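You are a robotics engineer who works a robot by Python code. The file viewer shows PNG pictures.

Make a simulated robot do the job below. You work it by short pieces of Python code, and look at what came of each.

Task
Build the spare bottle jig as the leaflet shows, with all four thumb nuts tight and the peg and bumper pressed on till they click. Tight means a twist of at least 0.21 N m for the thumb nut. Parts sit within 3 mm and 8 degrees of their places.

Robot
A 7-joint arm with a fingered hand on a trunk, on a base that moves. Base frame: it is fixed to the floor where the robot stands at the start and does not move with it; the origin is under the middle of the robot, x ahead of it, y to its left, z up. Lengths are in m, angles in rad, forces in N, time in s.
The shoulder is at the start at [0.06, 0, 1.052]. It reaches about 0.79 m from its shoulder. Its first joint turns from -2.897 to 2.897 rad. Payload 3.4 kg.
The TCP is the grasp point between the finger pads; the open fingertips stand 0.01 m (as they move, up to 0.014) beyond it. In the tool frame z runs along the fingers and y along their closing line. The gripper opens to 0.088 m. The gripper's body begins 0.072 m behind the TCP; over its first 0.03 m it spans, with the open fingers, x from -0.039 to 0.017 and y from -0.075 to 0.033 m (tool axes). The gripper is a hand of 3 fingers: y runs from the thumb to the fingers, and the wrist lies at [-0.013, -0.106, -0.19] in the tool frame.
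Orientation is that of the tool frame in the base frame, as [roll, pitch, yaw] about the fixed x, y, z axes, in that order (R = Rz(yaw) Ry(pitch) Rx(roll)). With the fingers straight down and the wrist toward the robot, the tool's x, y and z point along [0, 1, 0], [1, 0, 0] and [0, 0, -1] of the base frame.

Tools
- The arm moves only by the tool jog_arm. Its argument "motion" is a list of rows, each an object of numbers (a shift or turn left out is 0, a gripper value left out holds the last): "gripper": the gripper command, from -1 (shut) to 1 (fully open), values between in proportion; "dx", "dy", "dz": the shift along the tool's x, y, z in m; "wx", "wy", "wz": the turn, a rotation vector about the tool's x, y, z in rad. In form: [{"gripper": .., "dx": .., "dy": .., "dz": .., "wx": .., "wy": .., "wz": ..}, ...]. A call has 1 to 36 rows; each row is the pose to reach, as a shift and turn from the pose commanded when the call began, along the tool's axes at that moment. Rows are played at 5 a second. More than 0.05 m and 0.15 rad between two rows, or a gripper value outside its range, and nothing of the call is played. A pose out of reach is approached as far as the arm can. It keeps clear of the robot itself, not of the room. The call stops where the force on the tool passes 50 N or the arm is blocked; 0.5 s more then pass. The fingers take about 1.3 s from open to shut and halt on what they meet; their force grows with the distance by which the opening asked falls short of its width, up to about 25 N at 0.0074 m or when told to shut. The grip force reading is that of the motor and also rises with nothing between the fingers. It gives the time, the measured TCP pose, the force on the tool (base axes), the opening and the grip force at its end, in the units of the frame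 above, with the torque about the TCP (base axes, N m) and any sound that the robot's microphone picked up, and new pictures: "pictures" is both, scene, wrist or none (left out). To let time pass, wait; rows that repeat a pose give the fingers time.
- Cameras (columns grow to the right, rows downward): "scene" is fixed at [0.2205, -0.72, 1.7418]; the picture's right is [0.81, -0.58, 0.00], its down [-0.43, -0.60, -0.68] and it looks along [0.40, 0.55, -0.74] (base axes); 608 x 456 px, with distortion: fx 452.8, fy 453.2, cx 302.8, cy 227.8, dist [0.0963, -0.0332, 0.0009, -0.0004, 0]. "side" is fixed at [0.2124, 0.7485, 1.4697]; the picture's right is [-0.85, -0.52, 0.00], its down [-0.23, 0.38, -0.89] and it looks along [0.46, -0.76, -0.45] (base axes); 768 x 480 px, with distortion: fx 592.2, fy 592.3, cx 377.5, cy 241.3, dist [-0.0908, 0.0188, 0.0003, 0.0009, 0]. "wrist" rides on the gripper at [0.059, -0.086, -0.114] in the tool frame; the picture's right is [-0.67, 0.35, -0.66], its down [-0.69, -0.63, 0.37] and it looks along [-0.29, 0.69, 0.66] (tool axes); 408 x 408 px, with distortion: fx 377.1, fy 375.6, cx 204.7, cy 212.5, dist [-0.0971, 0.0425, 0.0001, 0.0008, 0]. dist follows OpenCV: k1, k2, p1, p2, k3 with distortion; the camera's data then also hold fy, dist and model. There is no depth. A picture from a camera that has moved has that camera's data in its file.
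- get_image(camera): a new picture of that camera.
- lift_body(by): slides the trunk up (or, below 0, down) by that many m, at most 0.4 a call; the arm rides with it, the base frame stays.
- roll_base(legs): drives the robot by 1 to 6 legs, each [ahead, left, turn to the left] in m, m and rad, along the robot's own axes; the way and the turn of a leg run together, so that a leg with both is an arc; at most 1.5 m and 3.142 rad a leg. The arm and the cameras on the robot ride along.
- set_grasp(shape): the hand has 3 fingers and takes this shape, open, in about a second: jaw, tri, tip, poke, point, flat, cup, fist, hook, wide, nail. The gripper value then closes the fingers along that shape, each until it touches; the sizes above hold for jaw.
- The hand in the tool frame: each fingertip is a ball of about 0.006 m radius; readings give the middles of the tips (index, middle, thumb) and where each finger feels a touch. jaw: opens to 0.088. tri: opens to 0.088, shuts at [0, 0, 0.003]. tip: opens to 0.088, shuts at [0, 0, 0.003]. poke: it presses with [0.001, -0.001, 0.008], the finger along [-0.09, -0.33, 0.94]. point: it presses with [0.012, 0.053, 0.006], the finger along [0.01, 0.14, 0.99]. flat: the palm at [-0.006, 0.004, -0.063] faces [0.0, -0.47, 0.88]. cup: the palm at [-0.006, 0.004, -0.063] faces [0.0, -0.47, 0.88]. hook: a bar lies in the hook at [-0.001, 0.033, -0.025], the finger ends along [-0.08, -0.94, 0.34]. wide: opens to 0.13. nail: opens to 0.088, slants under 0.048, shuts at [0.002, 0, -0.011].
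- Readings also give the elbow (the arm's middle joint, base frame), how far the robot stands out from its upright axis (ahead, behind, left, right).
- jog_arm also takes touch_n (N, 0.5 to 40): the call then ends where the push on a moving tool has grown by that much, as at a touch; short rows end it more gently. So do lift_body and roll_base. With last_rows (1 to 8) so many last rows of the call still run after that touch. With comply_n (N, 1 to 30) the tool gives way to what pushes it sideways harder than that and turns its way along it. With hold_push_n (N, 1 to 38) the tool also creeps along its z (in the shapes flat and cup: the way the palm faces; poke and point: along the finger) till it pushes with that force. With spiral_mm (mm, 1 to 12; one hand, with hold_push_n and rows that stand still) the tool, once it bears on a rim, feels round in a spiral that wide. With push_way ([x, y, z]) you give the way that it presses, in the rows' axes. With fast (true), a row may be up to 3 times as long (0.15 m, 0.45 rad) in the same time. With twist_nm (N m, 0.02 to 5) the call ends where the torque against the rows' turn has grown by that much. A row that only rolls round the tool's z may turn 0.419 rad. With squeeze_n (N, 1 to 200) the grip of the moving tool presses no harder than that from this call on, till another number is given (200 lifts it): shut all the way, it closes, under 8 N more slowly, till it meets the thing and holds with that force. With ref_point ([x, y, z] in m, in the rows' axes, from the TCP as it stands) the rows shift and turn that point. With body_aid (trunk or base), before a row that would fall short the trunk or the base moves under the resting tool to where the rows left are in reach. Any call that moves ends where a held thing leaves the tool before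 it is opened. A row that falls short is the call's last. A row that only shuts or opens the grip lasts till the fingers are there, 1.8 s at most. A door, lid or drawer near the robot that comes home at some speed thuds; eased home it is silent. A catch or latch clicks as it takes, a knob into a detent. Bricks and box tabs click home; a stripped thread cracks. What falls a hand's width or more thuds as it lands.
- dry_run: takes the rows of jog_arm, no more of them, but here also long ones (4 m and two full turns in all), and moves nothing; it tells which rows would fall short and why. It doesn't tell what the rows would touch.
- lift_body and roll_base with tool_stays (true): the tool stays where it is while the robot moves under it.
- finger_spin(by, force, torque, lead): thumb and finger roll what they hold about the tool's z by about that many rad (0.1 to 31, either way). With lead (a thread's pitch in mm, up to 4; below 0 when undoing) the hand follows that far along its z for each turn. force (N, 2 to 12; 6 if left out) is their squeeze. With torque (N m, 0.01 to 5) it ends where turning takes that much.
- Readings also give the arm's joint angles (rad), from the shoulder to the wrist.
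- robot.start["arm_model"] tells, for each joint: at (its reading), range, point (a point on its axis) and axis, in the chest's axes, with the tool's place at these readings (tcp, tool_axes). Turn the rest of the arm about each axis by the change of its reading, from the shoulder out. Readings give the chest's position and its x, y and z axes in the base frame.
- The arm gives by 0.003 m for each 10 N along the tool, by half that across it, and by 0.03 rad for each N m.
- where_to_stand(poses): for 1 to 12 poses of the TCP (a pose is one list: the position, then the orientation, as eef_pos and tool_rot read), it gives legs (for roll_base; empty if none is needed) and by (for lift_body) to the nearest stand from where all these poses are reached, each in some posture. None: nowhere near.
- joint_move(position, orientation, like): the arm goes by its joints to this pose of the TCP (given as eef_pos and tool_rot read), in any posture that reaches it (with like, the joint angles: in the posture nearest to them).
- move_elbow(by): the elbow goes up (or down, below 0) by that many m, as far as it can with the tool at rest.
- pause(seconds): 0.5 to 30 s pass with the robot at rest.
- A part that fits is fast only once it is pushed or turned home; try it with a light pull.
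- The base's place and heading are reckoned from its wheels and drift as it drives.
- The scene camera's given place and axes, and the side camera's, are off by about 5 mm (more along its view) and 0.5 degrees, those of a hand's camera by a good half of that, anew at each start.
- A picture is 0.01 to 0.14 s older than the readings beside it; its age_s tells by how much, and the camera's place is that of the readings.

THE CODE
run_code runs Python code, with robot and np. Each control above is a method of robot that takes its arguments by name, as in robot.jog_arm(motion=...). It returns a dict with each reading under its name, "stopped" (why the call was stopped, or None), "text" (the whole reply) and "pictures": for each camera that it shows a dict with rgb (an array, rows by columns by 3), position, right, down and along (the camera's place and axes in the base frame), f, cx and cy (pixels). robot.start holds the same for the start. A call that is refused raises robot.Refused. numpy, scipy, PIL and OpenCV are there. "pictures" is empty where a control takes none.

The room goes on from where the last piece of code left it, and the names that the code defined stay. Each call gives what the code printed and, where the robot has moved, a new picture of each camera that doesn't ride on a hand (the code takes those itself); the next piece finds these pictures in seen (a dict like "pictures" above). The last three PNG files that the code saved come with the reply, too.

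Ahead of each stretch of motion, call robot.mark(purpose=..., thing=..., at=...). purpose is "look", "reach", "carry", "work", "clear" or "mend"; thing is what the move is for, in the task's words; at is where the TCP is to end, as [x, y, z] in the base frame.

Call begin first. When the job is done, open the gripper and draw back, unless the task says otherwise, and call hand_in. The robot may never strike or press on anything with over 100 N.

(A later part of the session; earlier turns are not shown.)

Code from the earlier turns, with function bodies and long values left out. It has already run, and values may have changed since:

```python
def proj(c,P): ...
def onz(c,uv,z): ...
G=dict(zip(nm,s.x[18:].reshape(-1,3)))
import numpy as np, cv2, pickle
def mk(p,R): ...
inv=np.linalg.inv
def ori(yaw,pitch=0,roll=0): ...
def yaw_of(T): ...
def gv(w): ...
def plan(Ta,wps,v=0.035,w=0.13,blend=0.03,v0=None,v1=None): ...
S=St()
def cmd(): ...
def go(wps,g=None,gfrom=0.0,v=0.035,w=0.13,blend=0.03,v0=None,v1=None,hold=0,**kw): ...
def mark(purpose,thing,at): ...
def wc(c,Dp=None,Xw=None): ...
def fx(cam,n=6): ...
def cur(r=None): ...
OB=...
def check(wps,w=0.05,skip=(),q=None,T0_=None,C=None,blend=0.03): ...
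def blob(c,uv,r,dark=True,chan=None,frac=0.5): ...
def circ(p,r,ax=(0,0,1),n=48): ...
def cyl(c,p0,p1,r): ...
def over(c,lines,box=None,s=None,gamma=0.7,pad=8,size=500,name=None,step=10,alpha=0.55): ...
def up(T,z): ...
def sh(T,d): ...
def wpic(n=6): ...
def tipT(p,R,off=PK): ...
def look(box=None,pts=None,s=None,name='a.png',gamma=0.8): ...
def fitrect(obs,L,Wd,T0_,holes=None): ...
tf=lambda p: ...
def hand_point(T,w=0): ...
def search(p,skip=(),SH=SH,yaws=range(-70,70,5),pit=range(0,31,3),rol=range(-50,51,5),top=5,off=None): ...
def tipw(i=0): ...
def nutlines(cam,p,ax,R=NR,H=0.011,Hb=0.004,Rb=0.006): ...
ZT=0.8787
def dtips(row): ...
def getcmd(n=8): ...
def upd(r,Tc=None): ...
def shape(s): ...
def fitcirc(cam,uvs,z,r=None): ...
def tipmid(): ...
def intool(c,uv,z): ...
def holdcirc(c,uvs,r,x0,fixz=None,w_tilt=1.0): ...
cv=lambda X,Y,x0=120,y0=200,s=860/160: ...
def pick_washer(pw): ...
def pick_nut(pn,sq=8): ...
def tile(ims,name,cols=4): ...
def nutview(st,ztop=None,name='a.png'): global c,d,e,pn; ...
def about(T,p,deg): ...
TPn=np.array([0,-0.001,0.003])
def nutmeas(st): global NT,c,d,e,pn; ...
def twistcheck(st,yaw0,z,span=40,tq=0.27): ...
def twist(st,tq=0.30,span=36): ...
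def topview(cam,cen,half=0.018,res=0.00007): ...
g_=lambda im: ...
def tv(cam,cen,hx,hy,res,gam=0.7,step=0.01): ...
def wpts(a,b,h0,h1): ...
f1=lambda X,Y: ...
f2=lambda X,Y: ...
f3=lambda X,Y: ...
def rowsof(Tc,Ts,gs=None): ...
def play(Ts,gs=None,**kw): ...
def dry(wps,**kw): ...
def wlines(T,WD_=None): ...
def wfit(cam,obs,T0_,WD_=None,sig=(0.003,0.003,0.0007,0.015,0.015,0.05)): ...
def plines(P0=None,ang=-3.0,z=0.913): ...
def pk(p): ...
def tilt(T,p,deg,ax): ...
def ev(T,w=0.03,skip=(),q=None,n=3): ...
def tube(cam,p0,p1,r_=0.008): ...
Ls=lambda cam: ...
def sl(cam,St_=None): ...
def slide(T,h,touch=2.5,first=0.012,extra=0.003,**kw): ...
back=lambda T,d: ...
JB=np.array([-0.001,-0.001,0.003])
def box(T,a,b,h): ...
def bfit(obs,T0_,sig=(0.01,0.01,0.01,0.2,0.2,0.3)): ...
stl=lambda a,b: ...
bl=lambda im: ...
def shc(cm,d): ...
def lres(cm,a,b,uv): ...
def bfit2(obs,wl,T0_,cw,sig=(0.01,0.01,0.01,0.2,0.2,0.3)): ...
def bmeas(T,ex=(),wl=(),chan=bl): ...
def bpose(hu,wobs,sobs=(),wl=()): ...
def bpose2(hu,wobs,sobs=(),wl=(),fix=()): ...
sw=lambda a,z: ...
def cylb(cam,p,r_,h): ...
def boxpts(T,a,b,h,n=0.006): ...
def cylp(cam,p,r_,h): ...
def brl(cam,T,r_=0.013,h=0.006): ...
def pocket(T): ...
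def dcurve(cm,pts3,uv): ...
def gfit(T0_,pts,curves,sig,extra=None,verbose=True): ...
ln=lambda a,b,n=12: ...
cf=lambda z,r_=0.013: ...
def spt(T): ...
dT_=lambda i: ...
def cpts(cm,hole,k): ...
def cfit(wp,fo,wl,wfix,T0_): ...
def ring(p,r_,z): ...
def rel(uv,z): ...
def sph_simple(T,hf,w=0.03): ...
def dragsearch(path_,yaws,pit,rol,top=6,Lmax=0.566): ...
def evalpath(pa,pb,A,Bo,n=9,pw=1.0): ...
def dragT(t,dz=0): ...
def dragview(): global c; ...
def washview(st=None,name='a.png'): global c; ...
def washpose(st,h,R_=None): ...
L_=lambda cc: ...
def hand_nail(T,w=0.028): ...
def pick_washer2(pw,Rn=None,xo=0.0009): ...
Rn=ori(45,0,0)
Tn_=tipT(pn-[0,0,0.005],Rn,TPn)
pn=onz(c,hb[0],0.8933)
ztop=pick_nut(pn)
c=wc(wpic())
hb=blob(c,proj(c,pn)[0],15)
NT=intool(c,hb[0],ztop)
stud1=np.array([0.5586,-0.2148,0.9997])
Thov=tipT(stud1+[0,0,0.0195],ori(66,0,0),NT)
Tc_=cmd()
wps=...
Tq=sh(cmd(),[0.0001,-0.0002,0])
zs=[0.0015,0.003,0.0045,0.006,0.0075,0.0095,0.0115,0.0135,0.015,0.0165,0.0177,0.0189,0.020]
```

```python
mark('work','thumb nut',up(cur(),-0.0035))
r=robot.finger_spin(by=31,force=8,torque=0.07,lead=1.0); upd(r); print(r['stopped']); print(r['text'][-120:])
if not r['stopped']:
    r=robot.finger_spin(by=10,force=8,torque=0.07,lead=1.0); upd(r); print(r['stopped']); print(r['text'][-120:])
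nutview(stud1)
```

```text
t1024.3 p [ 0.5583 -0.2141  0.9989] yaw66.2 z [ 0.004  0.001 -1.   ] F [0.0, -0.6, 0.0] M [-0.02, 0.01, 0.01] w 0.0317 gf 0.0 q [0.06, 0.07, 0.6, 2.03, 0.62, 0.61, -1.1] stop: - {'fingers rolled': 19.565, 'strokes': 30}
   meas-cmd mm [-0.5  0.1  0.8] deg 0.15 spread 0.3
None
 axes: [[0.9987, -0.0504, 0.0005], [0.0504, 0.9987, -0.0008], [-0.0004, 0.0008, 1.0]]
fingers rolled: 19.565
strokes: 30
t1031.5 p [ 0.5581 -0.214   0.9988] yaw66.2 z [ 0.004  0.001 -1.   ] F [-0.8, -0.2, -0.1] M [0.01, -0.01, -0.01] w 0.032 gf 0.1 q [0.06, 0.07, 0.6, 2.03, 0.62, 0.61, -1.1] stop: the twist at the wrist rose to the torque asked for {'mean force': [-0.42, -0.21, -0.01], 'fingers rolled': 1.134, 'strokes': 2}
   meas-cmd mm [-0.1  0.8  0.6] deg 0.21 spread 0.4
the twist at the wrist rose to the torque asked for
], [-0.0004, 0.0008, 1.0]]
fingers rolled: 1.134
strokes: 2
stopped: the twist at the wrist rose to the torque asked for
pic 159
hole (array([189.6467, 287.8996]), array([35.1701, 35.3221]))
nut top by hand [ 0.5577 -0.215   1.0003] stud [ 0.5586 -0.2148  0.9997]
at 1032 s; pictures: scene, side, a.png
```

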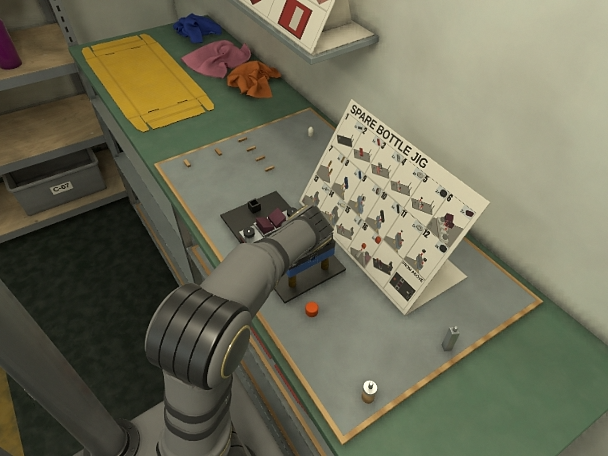

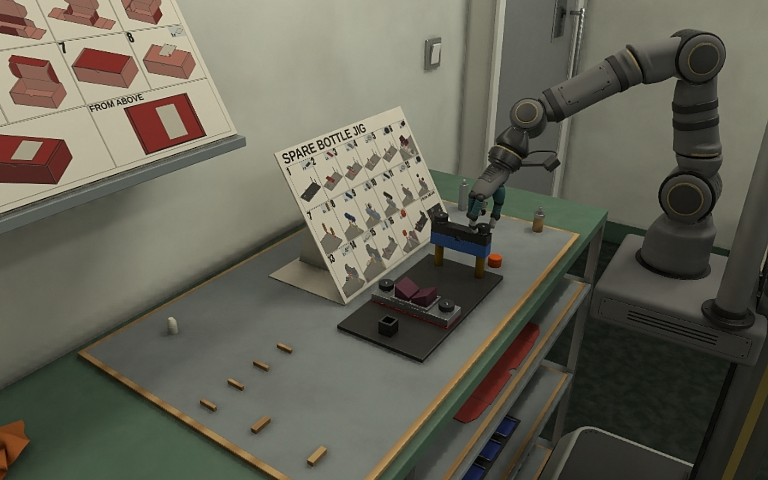

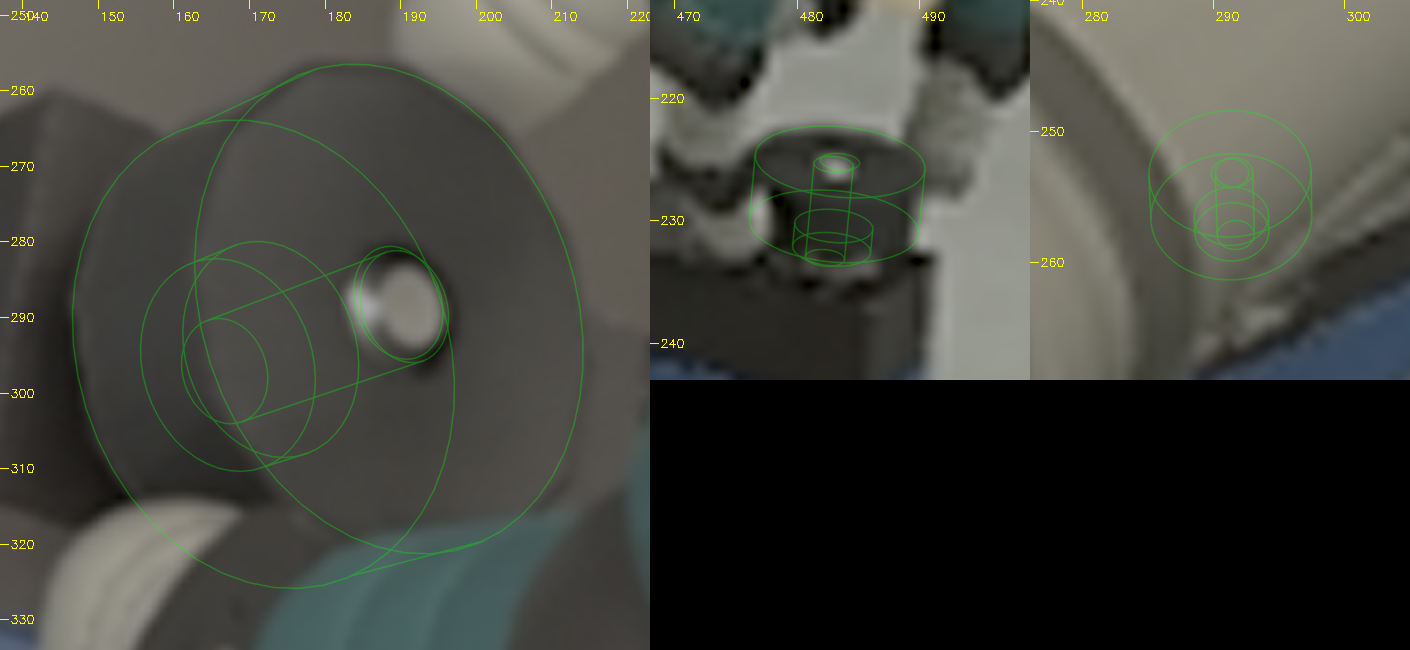

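```python
stud1=onz(c,np.array([191.0,288.7]),0.9997); print(stud1)
stud1=np.array([0.5589,-0.2146,0.9997])
Rn=ori(82,0,0); Tj=tipT(np.r_[stud1[:2],0.9928],Rn,JB)
print(ev(Tj,0.088,skip=('l1','housing'))); dry([about(Tj,stud1*[1,1,0],-a_) for a_ in (0,20,40,60,70)])
mark('reach','thumb nut',Tj)
r=go([up(Tj,0.017)],v=0.006,v0=0.004,w=0.08,g=gv(0.045))
shape('jaw')
r=go([up(Tj,0.008),Tj],g=gv(0.040),v=0.005,v1=0.003,hold=1)
c=wc(wpic()); over(c,nutlines(c,np.r_[stud1[:2],0.9985],np.array([0,0,-1.]))+cyl(c,stud1,stud1-[0,0,0.004],0.003),size=700,pad=20,alpha=0.4,name='a.png'); print((inv(cur())@np.r_[stud1,1])[:3])
```

```text
[ 0.5589 -0.2148  0.9997]
e0.0000 L0.386 q[0.08, 0.17, 0.6, 1.93, 0.63, 0.78, -1.36] [(0.076, 'nutL2', 'knuckle'), (0.081, 'l2', 'knuckle'), (0.118, 'bump', 'thumb')]
every row is in reach
fingertips at the last pose, as now bent (base frame): [[0.588, -0.214, 0.993], [0.566, -0.225, 1.039], [0.546, -0.221, 0.994]]
t1033.3 p [ 0.5575 -0.2118  1.0125] yaw82.1 z [ 0.002  0.001 -1.   ] F [0.2, -0.6, -0.1] M [0.0, 0.04, -0.02] w 0.043 gf 0.1 q [0.09, 0.15, 0.61, 1.9, 0.61, 0.82, -1.33] stop: - {}
   meas-cmd mm [-0.5  1.7 -0.3] deg 0.18 spread 0.8
t1034.2 p [ 0.5581 -0.2119  1.0131] yaw82.1 z [ 0.002  0.001 -1.   ] F [-0.1, 0.6, -1.0] M [-0.03, 0.0, -0.01] w 0.0764 gf 0.0 q [0.09, 0.15, 0.61, 1.9, 0.61, 0.82, -1.33] stop: - {}
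   meas-cmd mm [0.1 1.6 0.3] deg 0.16 spread 5.0
t1036.9 p [ 0.5583 -0.212   0.9958] yaw82.0 z [ 0.002  0.002 -1.   ] F [0.2, -0.2, 0.1] M [-0.02, 0.01, 0.02] w 0.0398 gf 0.1 q [0.09, 0.18, 0.61, 1.92, 0.62, 0.78, -1.36] stop: - {}
   meas-cmd mm [0.1 1.2 0.1] deg 0.19 spread 0.4
pic 160
[-0.0009 -0.0025 -0.0039]
at 1037 s; pictures: scene, side, a.png
```

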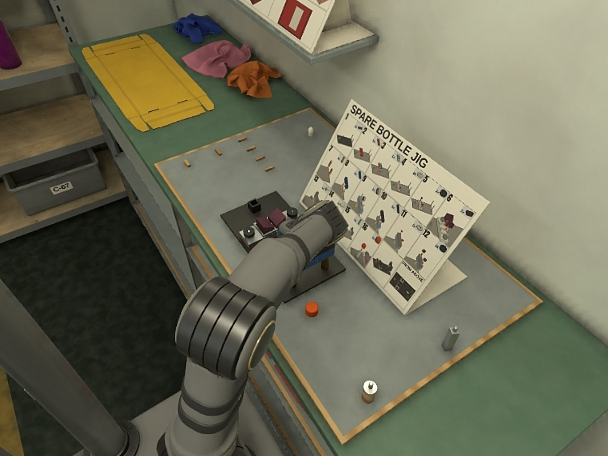

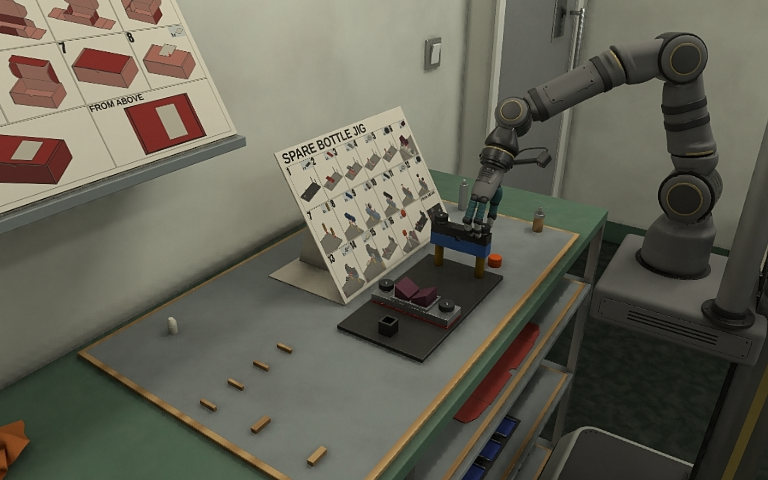

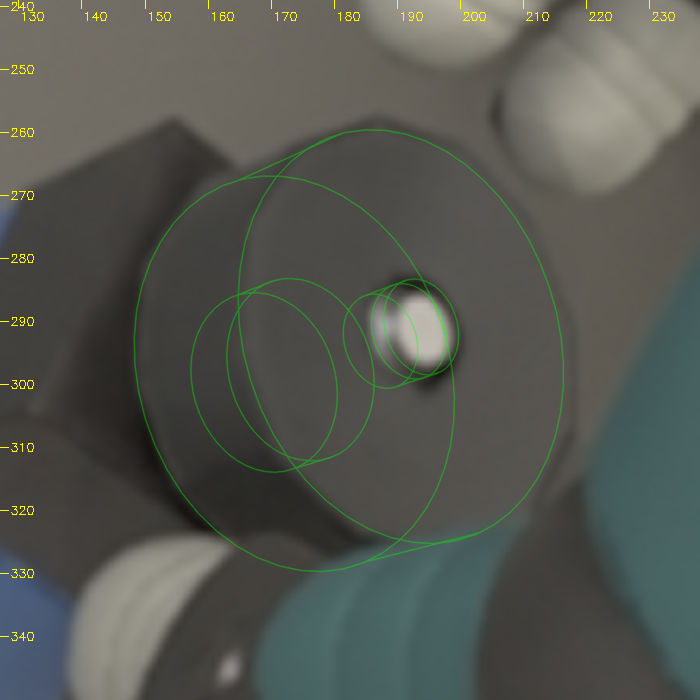

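```python
mark('work','thumb nut',cur())
Tq=sh(cmd(),[0.0001,-0.0004,0])
r=play([Tq]*3,[gv(0.030),-1,-1],squeeze_n=25); print(r['fingertips'],r.get('touch'))
c0=wc(wpic())
T=cmd(); cen=np.r_[(stud1+(cmd()-cur())[:3,3])[:2],0]; y0=yaw_of(cur())
r=play([about(T,cen,-a_) for a_ in np.arange(2,46.1,2)],twist_nm=0.29)
def nuttq(st):
    F_=np.array(S.r['wrist_force']); r_=cur()[:3,3]-st; return S.r['wrist_torque'][2]+r_[0]*F_[1]-r_[1]*F_[0]
print('turned',y0-yaw_of(cur()),'torque about stud',nuttq(stud1),r['fingertips'],r.get('touch'))
c=wc(wpic())
tile([tv(cc,np.r_[stud1[:2],0.9988],0.017,0.017,0.00006,step=0.01) for cc in (c0,c)],'a.png')
```

```text
t1038.5 p [ 0.5571 -0.2151  0.9968] yaw82.0 z [ 0.001  0.001 -1.   ] F [-2.0, -4.7, 0.3] M [0.01, 0.03, -0.01] w 0.0199 gf 25.2 q [0.09, 0.18, 0.61, 1.93, 0.62, 0.78, -1.36] stop: - {'mean force': [-2.03, -5.06, 0.27], 'touch': [[0.0043, 0.011, 0.0027], [-0.0088, 0.0114, 0.0023], [-0.0006, -0.0134, 0.0024]]}
   meas-cmd mm [-1.3 -1.4  1. ] deg 0.14 spread 0.8
[[0.0065, 0.0141, 0.0036], [-0.0101, 0.0149, 0.0019], [0.0007, -0.0167, 0.0018]] [[0.0043, 0.011, 0.0027], [-0.0088, 0.0114, 0.0023], [-0.0006, -0.0134, 0.0024]]
pic 161
t1043.6 p [ 0.5573 -0.2127  0.9963] yaw36.2 z [-0.003  0.002 -1.   ] F [-4.3, -5.7, -0.1] M [0.01, 0.02, 0.19] w 0.0192 gf 25.3 q [-0.04, -0.02, 0.63, 2.12, 0.03, 0.39, -0.01] stop: - {'touch': [[0.0044, 0.0098, 0.0019], [-0.0089, 0.0118, 0.0029], [-0.0001, -0.0135, 0.002]]}
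   meas-cmd mm [-1.2 -0.5  0.6] deg 0.29 spread 0.6
turned 45.775406415239146 torque about stud 0.20718741552187941 [[0.006, 0.0133, 0.0025], [-0.0082, 0.0149, 0.0022], [0.0004, -0.0176, 0.0029]] [[0.0044, 0.0098, 0.0019], [-0.0089, 0.0118, 0.0029], [-0.0001, -0.0135, 0.002]]
pic 162
at 1044 s; pictures: scene, side, a.png
```

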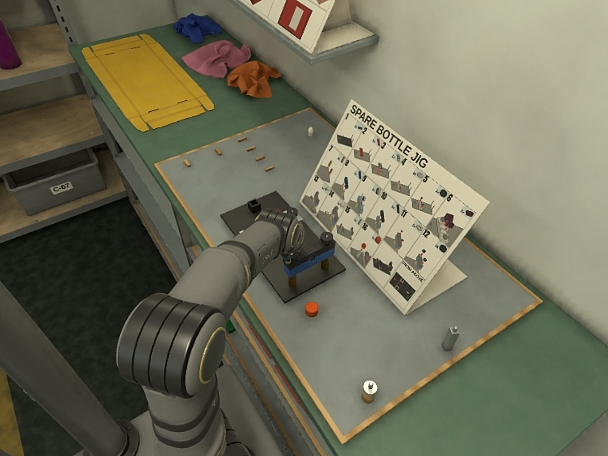

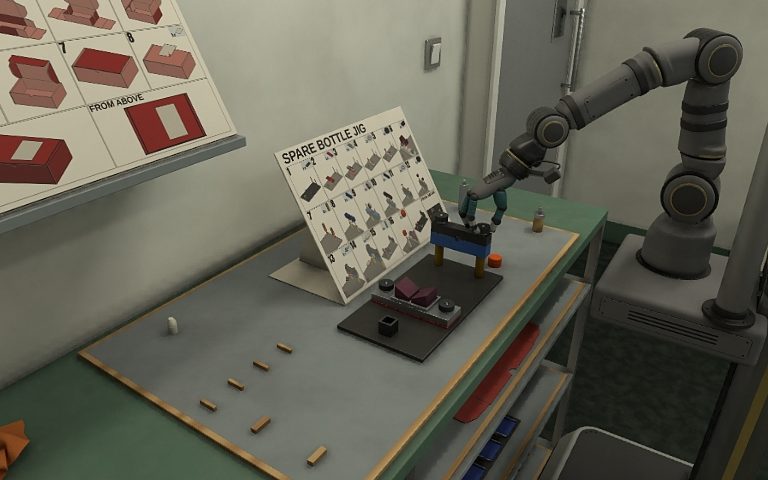

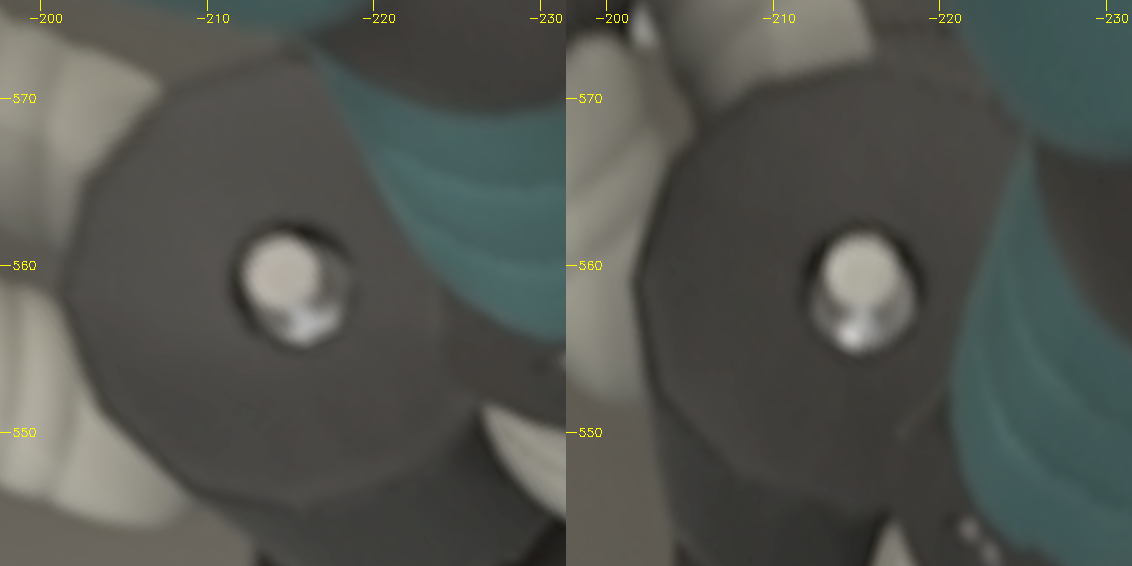

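```python
T=cmd(); cen=np.r_[(stud1+(cmd()-cur())[:3,3])[:2],0]; y0=yaw_of(cur())
r=play([sh(about(T,cen,-a_),np.array([-0.0007,-0.0008,0])*min(1,a_/8)) for a_ in np.arange(1.5,33.1,1.5)],twist_nm=0.11)
print('turned',y0-yaw_of(cur()),'torque about stud',nuttq(stud1),r['fingertips'],r.get('touch'))
c0=c; c=wc(wpic())
tile([tv(cc,np.r_[stud1[:2],0.9988],0.017,0.017,0.00006,step=0.01) for cc in (c0,c)],'a.png')
```

```text
t1048.0 p [ 0.5624 -0.2064  0.9966] yaw16.3 z [ 0.003  0.011 -1.   ] F [8.0, 7.7, -3.0] M [0.02, 0.02, 0.09] w 0.0102 gf 24.6 q [-0.07, 0.02, 0.73, 2.09, -0.61, 0.52, 0.93] stop: stopped in row 14: the held thing left the tool; the commanded pose is now the measured on {'touch': [[0.0029, 0.0081, -0.001], [-0.0105, 0.0066, 0.0023], None]}
   meas-cmd mm [1.5 1.5 1.1] deg 0.29 spread 0.8
turned 19.976100517119797 torque about stud 0.050898457281651516 [[0.0022, 0.0062, 0.0012], [-0.0091, 0.0096, 0.002], [0.0093, 0.0091, -0.0056]] [[0.0029, 0.0081, -0.001], [-0.0105, 0.0066, 0.0023], None]
pic 163
at 1049 s; pictures: scene, side, a.png
```

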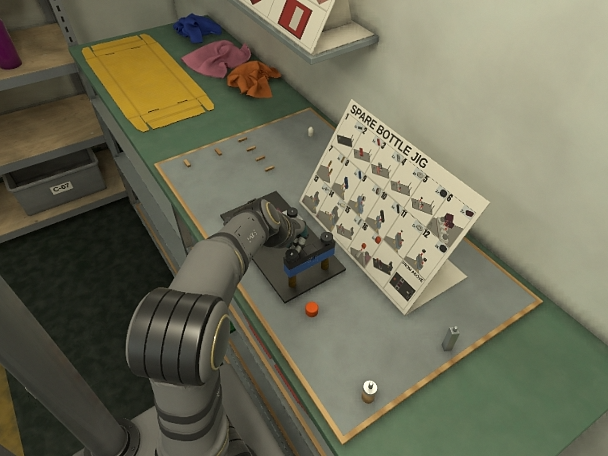

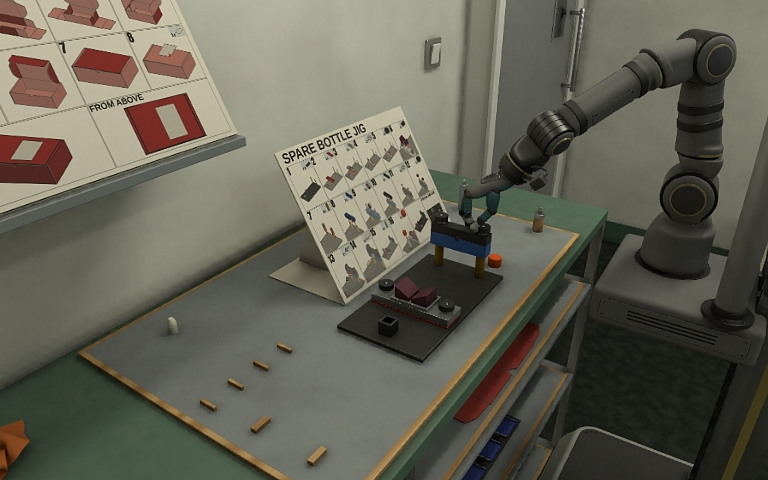

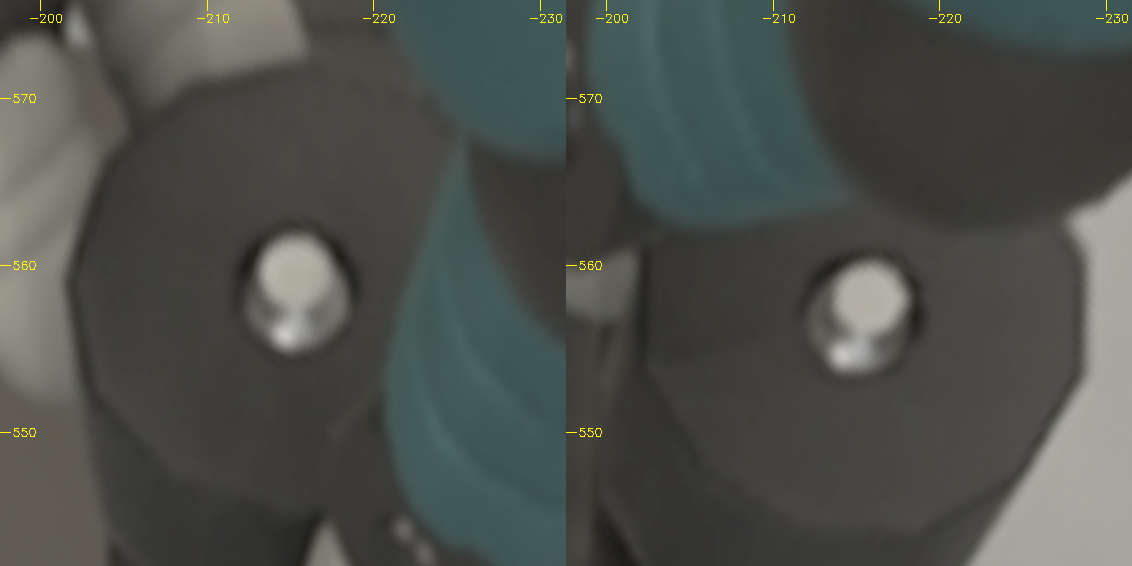

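```python
Rn=ori(70,0,0); stud1=np.array([0.5585,-0.2149,0.9997]); Tj=tipT(np.r_[stud1[:2],0.9928],Rn,np.array([-0.0018,-0.0015,0.003]))
mark('mend','thumb nut',Tj)
Tc_=cmd(); Ta=sh(Tc_,[0.004,0.004,0.016])
Ts=[sh(Tc_,[0.003,0.003,0.002]),sh(Tc_,[0.004,0.004,0.008]),Ta]+plan(Ta,[up(Tj,0.018),up(Tj,0.006),Tj],0.006,0.11,0.006,None,0.003)
r=play(Ts,[None,None]+[gv(0.040)]*(len(Ts)-2),squeeze_n=10)
c=wc(wpic()); over(c,nutlines(c,np.r_[stud1[:2],0.9985],np.array([0,0,-1.]))+cyl(c,stud1,stud1-[0,0,0.004],0.003),size=700,pad=20,alpha=0.4,name='a.png'); print((inv(cur())@np.r_[stud1,1])[:3],r['fingertips'])
```

```text
t1052.4 p [ 0.5558 -0.2125  0.9966] yaw70.1 z [-0.005  0.004 -1.   ] F [-0.1, 0.0, -0.1] M [0.0, -0.01, 0.04] w 0.0392 gf 0.1 q [-0.02, 0.09, 0.51, 2.01, 0.65, 0.66, -1.19] stop: - {}
   meas-cmd mm [-1.6  0.4  0.8] deg 0.36 spread 0.7
pic 164
[-0.0034 -0.0013 -0.0031] [[0.005, 0.0265, 0.003], [-0.0091, 0.0258, 0.003], [0.0009, -0.0268, 0.0038]]
at 1052 s; pictures: scene, side, a.png
```

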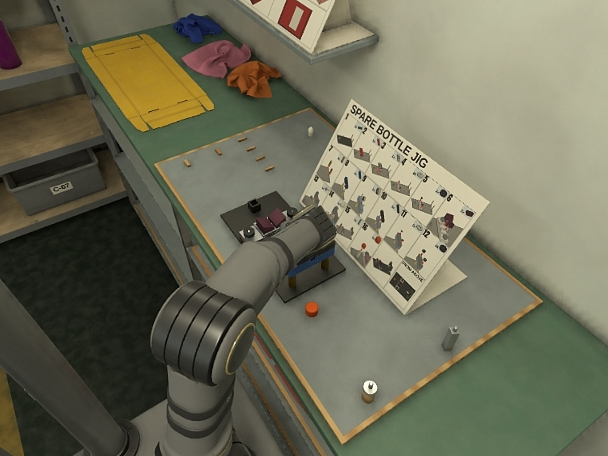

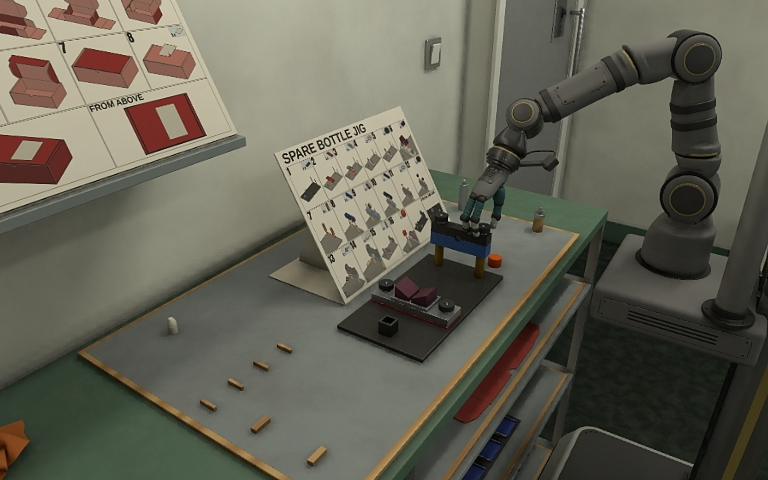

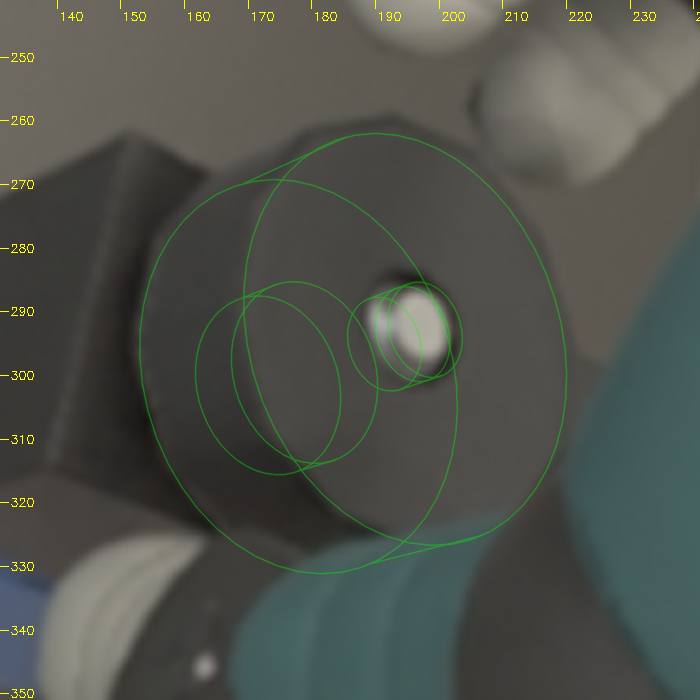

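```python
Tq=sh(cmd(),-0.0030*cmd()[:3,0]+[0,0,-0.0004])
mark('work','thumb nut',Tq)
r=play([Tq]*4,[None,gv(0.030),-1,-1],squeeze_n=25); print(r['fingertips'],r.get('touch'),(inv(cur())@np.r_[stud1,1])[:3])
c0=wc(wpic())
T=cmd(); cen=np.r_[(T@[-0.0003,-0.001,0,1])[:2],0]; y0=yaw_of(cur())
r=play([about(T,cen,-a_) for a_ in np.arange(1.5,25.6,1.5)],twist_nm=0.28)
print('turned',y0-yaw_of(cur()),'torque about stud',nuttq(stud1),r['fingertips'],r.get('touch'))
c=wc(wpic())
tile([tv(cc,np.r_[stud1[:2],0.9988],0.017,0.017,0.00006,step=0.01) for cc in (c0,c)],'a.png')
```

```text
t1053.9 p [ 0.559  -0.2156  0.9968] yaw70.0 z [-0.005  0.004 -1.   ] F [-1.8, -4.3, 0.9] M [-0.02, -0.01, -0.05] w 0.0213 gf 24.6 q [-0.02, 0.1, 0.5, 2.0, 0.65, 0.66, -1.19] stop: - {'mean force': [-1.05, -3.06, -0.05], 'touch': [[0.0049, 0.0134, 0.0035], [-0.0069, 0.0105, 0.0021], [0.0005, -0.0136, 0.0026]]}
   meas-cmd mm [-1.2 -1.7  1.4] deg 0.36 spread 1.0
[[0.0063, 0.0158, 0.0035], [-0.0105, 0.0141, 0.0027], [0.0009, -0.0162, 0.0011]] [[0.0049, 0.0134, 0.0035], [-0.0069, 0.0105, 0.0021], [0.0005, -0.0136, 0.0026]] [ 0.0007  0.0005 -0.0028]
pic 165
t1058.5 p [ 0.5594 -0.2161  0.9971] yaw50.1 z [-0.001  0.006 -1.   ] F [0.0, -3.2, 1.0] M [0.01, 0.0, 0.28] w 0.019 gf 25.3 q [-0.08, 0.0, 0.5, 2.1, 0.46, 0.46, -0.67] stop: stopped in row 15: the torque grew by the amount asked; the commanded pose is now the meas {'touch': [[0.0046, 0.013, 0.0025], [-0.0072, 0.0096, 0.0021], [0.0001, -0.0127, 0.0017]]}
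   meas-cmd mm [-0.  -0.9  1.3] deg 0.28 spread 0.6
turned 19.92471127318781 torque about stud 0.2770675863362836 [[0.0048, 0.0153, 0.0026], [-0.0105, 0.0141, 0.0027], [-0.0005, -0.0159, 0.0022]] [[0.0046, 0.013, 0.0025], [-0.0072, 0.0096, 0.0021], [0.0001, -0.0127, 0.0017]]
pic 166
at 1059 s; pictures: scene, side, a.png
```

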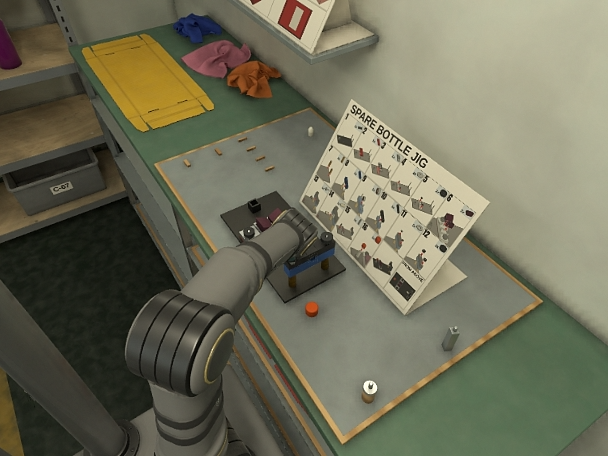

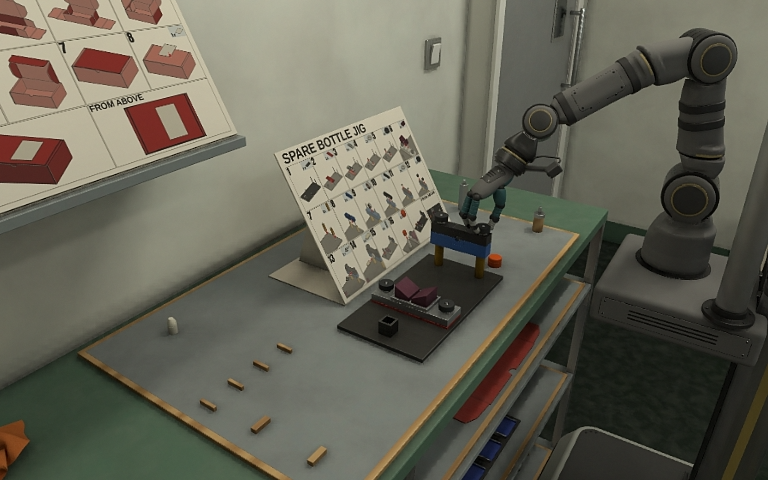

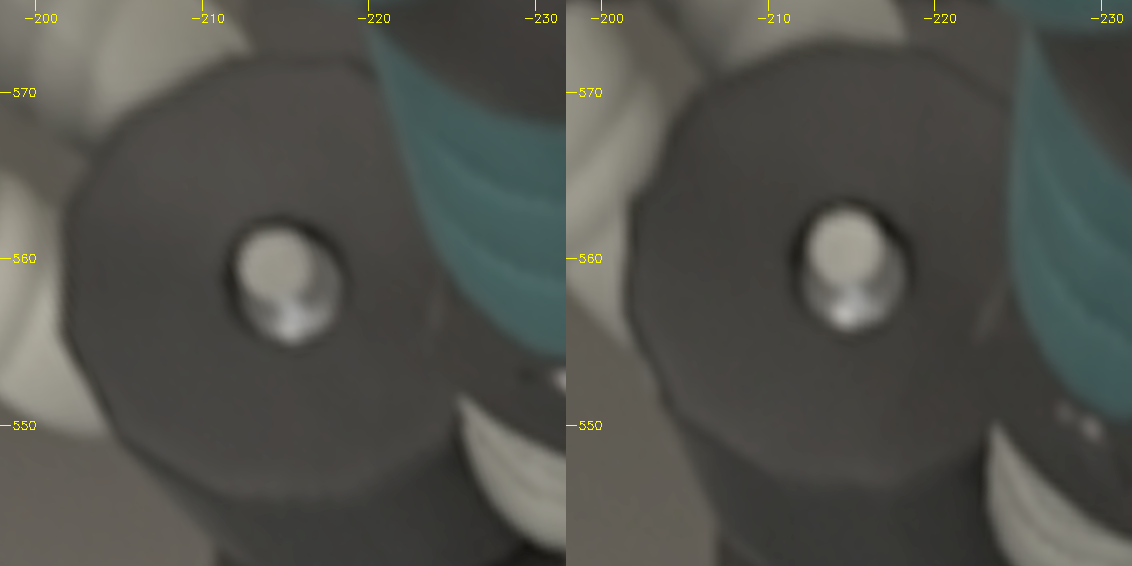

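```python
c131=S.pics[131]
def rotcrop(cc,cx,cy,half,s,ang,gamma=1.0):
    M=cv2.getRotationMatrix2D((cx,cy),ang,s); M[0,2]+=half*s-cx; M[1,2]+=half*s-cy
    im=cv2.warpAffine(cc['f32'],M,(int(2*half*s),int(2*half*s)),flags=cv2.INTER_CUBIC); return (np.clip(im/255,0,1)**gamma*255).astype(np.uint8)
tile([rotcrop(c131,90,55,62,6,62),rotcrop(c131,135,130,62,6,62),rotcrop(c131,165,205,62,6,62),rotcrop(S.pics[138],25,155,62,6,65)],'a.png',2)
d=fx('side'); e=fx('scene'); sp_=G['spindletop']
ims=[over(cc,[circ(sp_,0.002),np.array([sp_,sp_*[1,1,0]+[0,0,ZT]])],size=500,pad=8,alpha=0.3,gamma=0.8,step=5) for cc in (d,e,wc(39))]
tile(ims,'b.png')
for i_ in range(0,167):
    cc=wc(i_); p_=sp_-[0,0,0.015]; v_=p_-cc['position']
    if v_@cc['along']>0.05:
        uv=proj(cc,p_)[0]
        if (uv>5).all() and (uv<403).all() and v_@cc['along']/np.linalg.norm(v_)>0.75: print(i_,uv.round(0),round(float(np.linalg.norm(v_)),3),end=' | ')
```

```text
0 [295. 351.] 0.509 | 6 [340.  56.] 0.569 | 7 [348.  47.] 0.567 | 8 [366.  33.] 0.563 | 9 [333.  62.] 0.577 | 14 [328.  61.] 0.573 | 15 [345.  53.] 0.568 | 16 [350.  51.] 0.566 | 17 [355.  41.] 0.562 | 39 [238. 113.] 0.164 | 40 [215. 123.] 0.17 | 41 [296.  78.] 0.469 | 42 [350.  37.] 0.449 | 43 [345.  41.] 0.449 | 44 [354.  66.] 0.564 | 45 [368.  58.] 0.56 | 47 [401. 158.] 0.589 | 54 [377. 122.] 0.575 | 55 [391. 116.] 0.569 | 56 [392. 115.] 0.568 | 58 [383.  99.] 0.568 | 60 [364.  61.] 0.581 | 68 [326.  47.] 0.568 | 69 [328.  47.] 0.567 | 70 [329.  47.] 0.567 | 71 [330.  47.] 0.565 | 72 [324.  45.] 0.566 | 73 [323.  45.] 0.566 | 74 [327.  45.] 0.566 | 75 [332.  44.] 0.565 | 79 [ 72. 107.] 0.435 | 81 [147. 144.] 0.232 | 82 [150. 104.] 0.458 | 83 [150.  99.] 0.456 | 84 [154.  88.] 0.446 | 88 [238. 114.] 0.438 | 89 [248. 142.] 0.444 | 90 [243. 145.]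 0.447 | 91 [252. 144.] 0.441 | 92 [267. 165.] 0.445 | 93 [276. 156.] 0.438 | 94 [279. 153.] 0.436 | 95 [282. 151.] 0.434 | 96 [283. 152.] 0.435 | 97 [316. 132.] 0.418 | 112 [234. 132.] 0.443 | 113 [251. 126.] 0.434 | 114 [251. 127.] 0.435 | 115 [251. 128.] 0.435 | 116 [251. 128.] 0.433 | 117 [268. 124.] 0.427 |
at 1059 s; pictures: a.png, b.png
```

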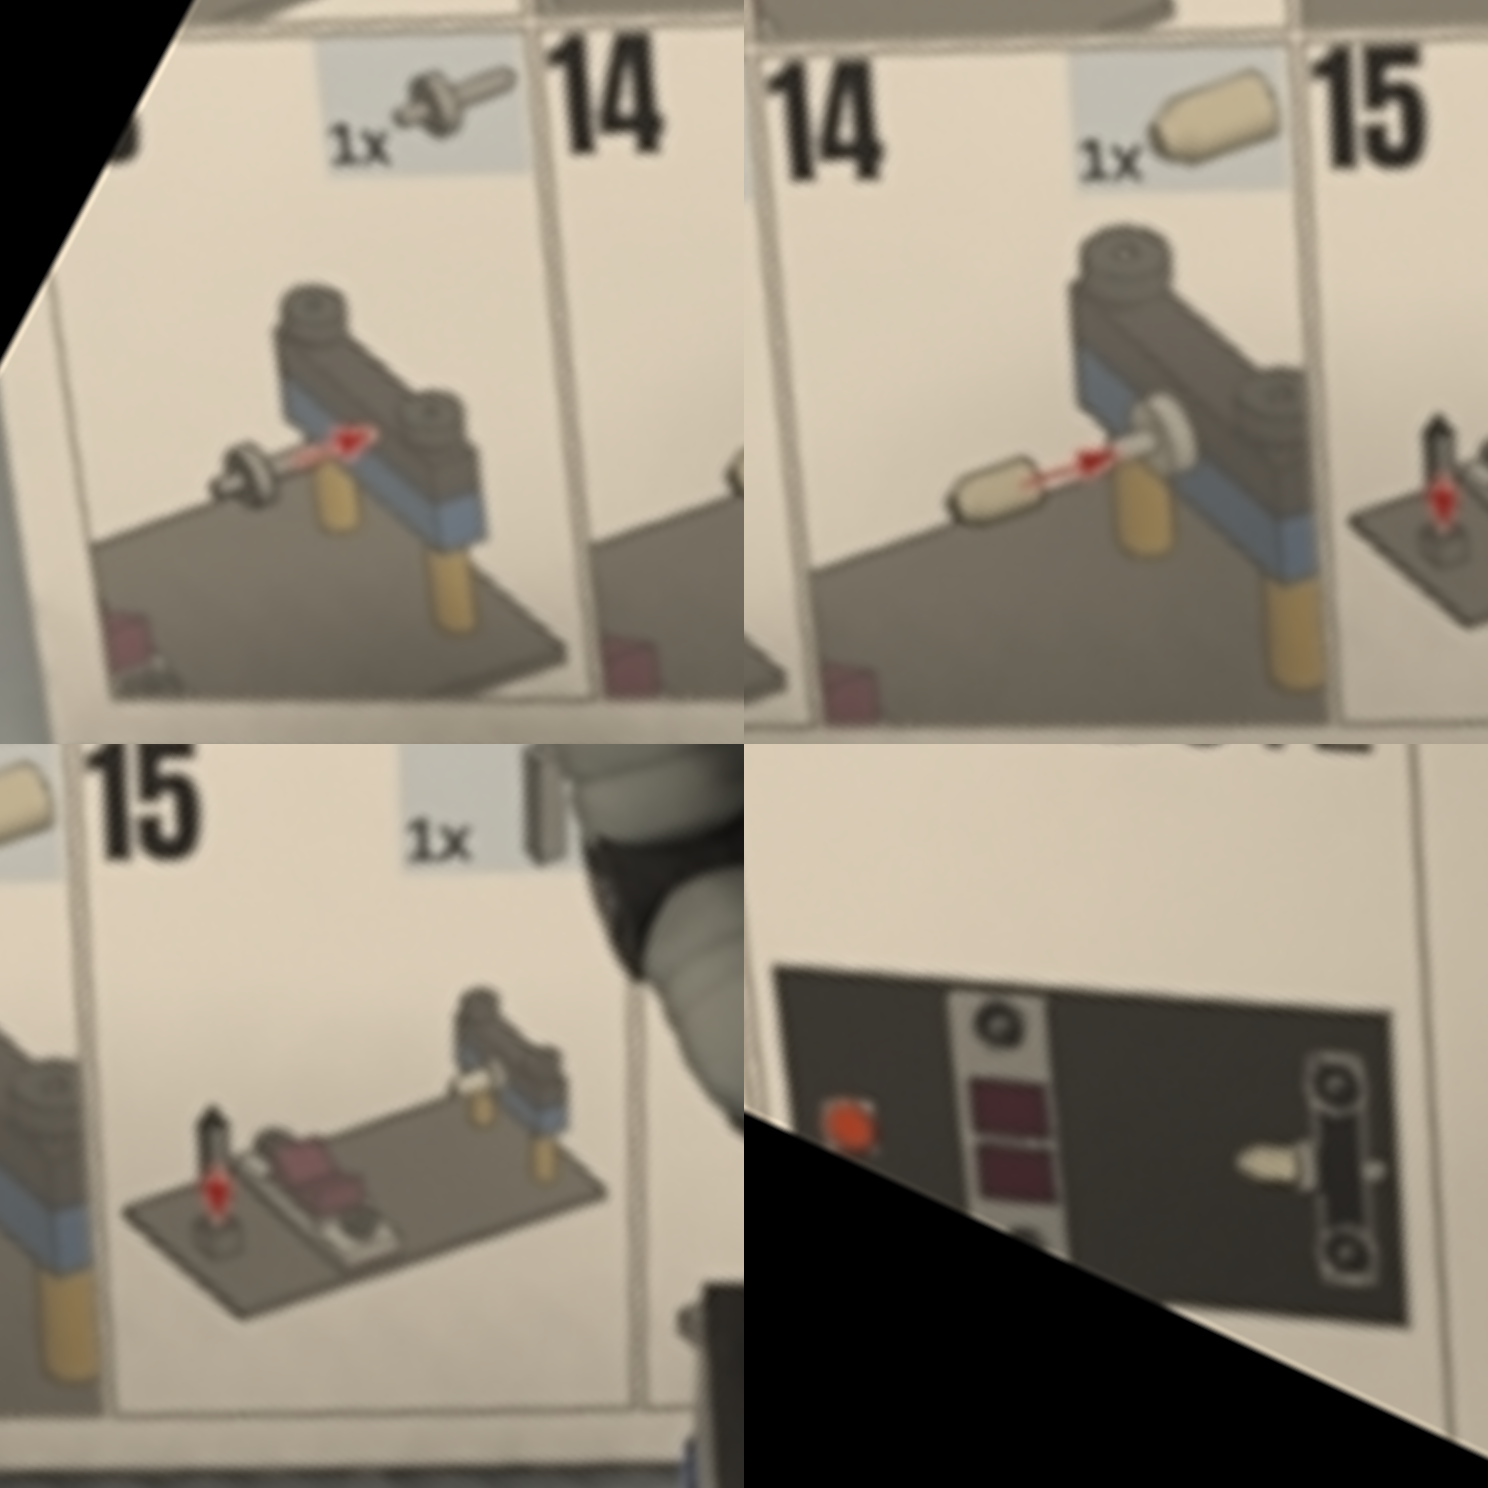

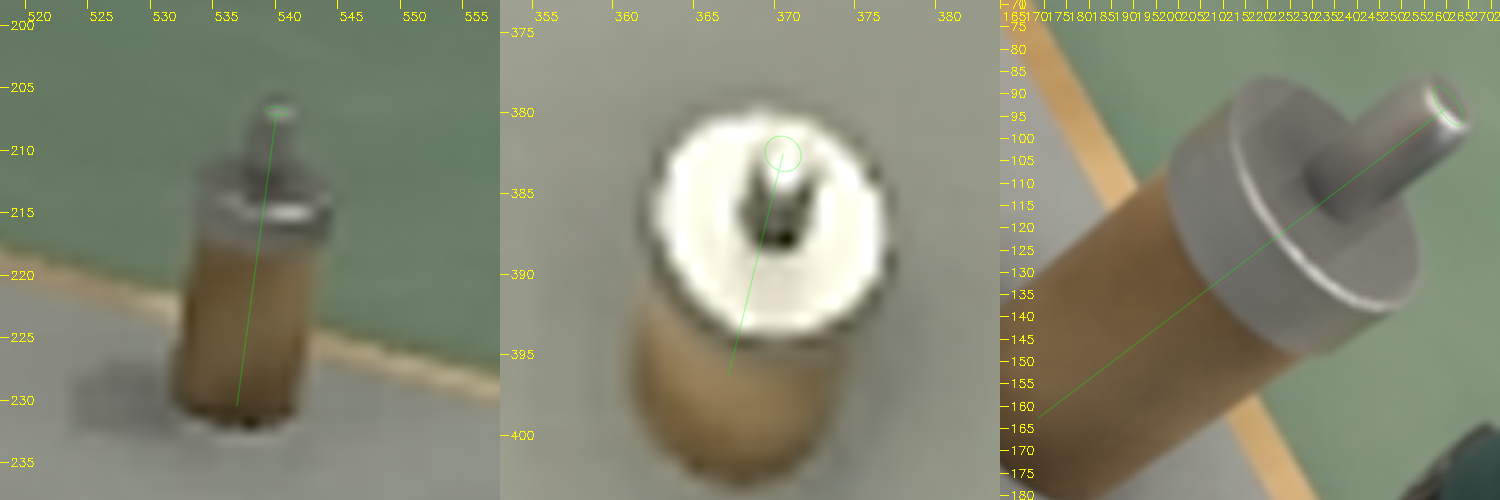

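```python
def spl(cc,xy,zt=0.9385,zd=0.9225,zb=0.9145,rp=0.004,rd=0.013,rs=0.012):
    P=lambda z_:np.r_[xy,z_]
    return cyl(cc,P(zt),P(zd),rp)+cyl(cc,P(zd),P(zb),rd)+cyl(cc,P(zb),P(ZT),rs)[1:]
xy=np.array([0.5296,-0.5036])
tile([over(cc,spl(cc,xy),size=sz,pad=6,alpha=0.4,gamma=0.8,step=10) for cc,sz in ((wc(39),750),(wc(81),750),(d,500),(e,500))],'a.png',2)
```

```text
at 1059 s; pictures: a.png
```

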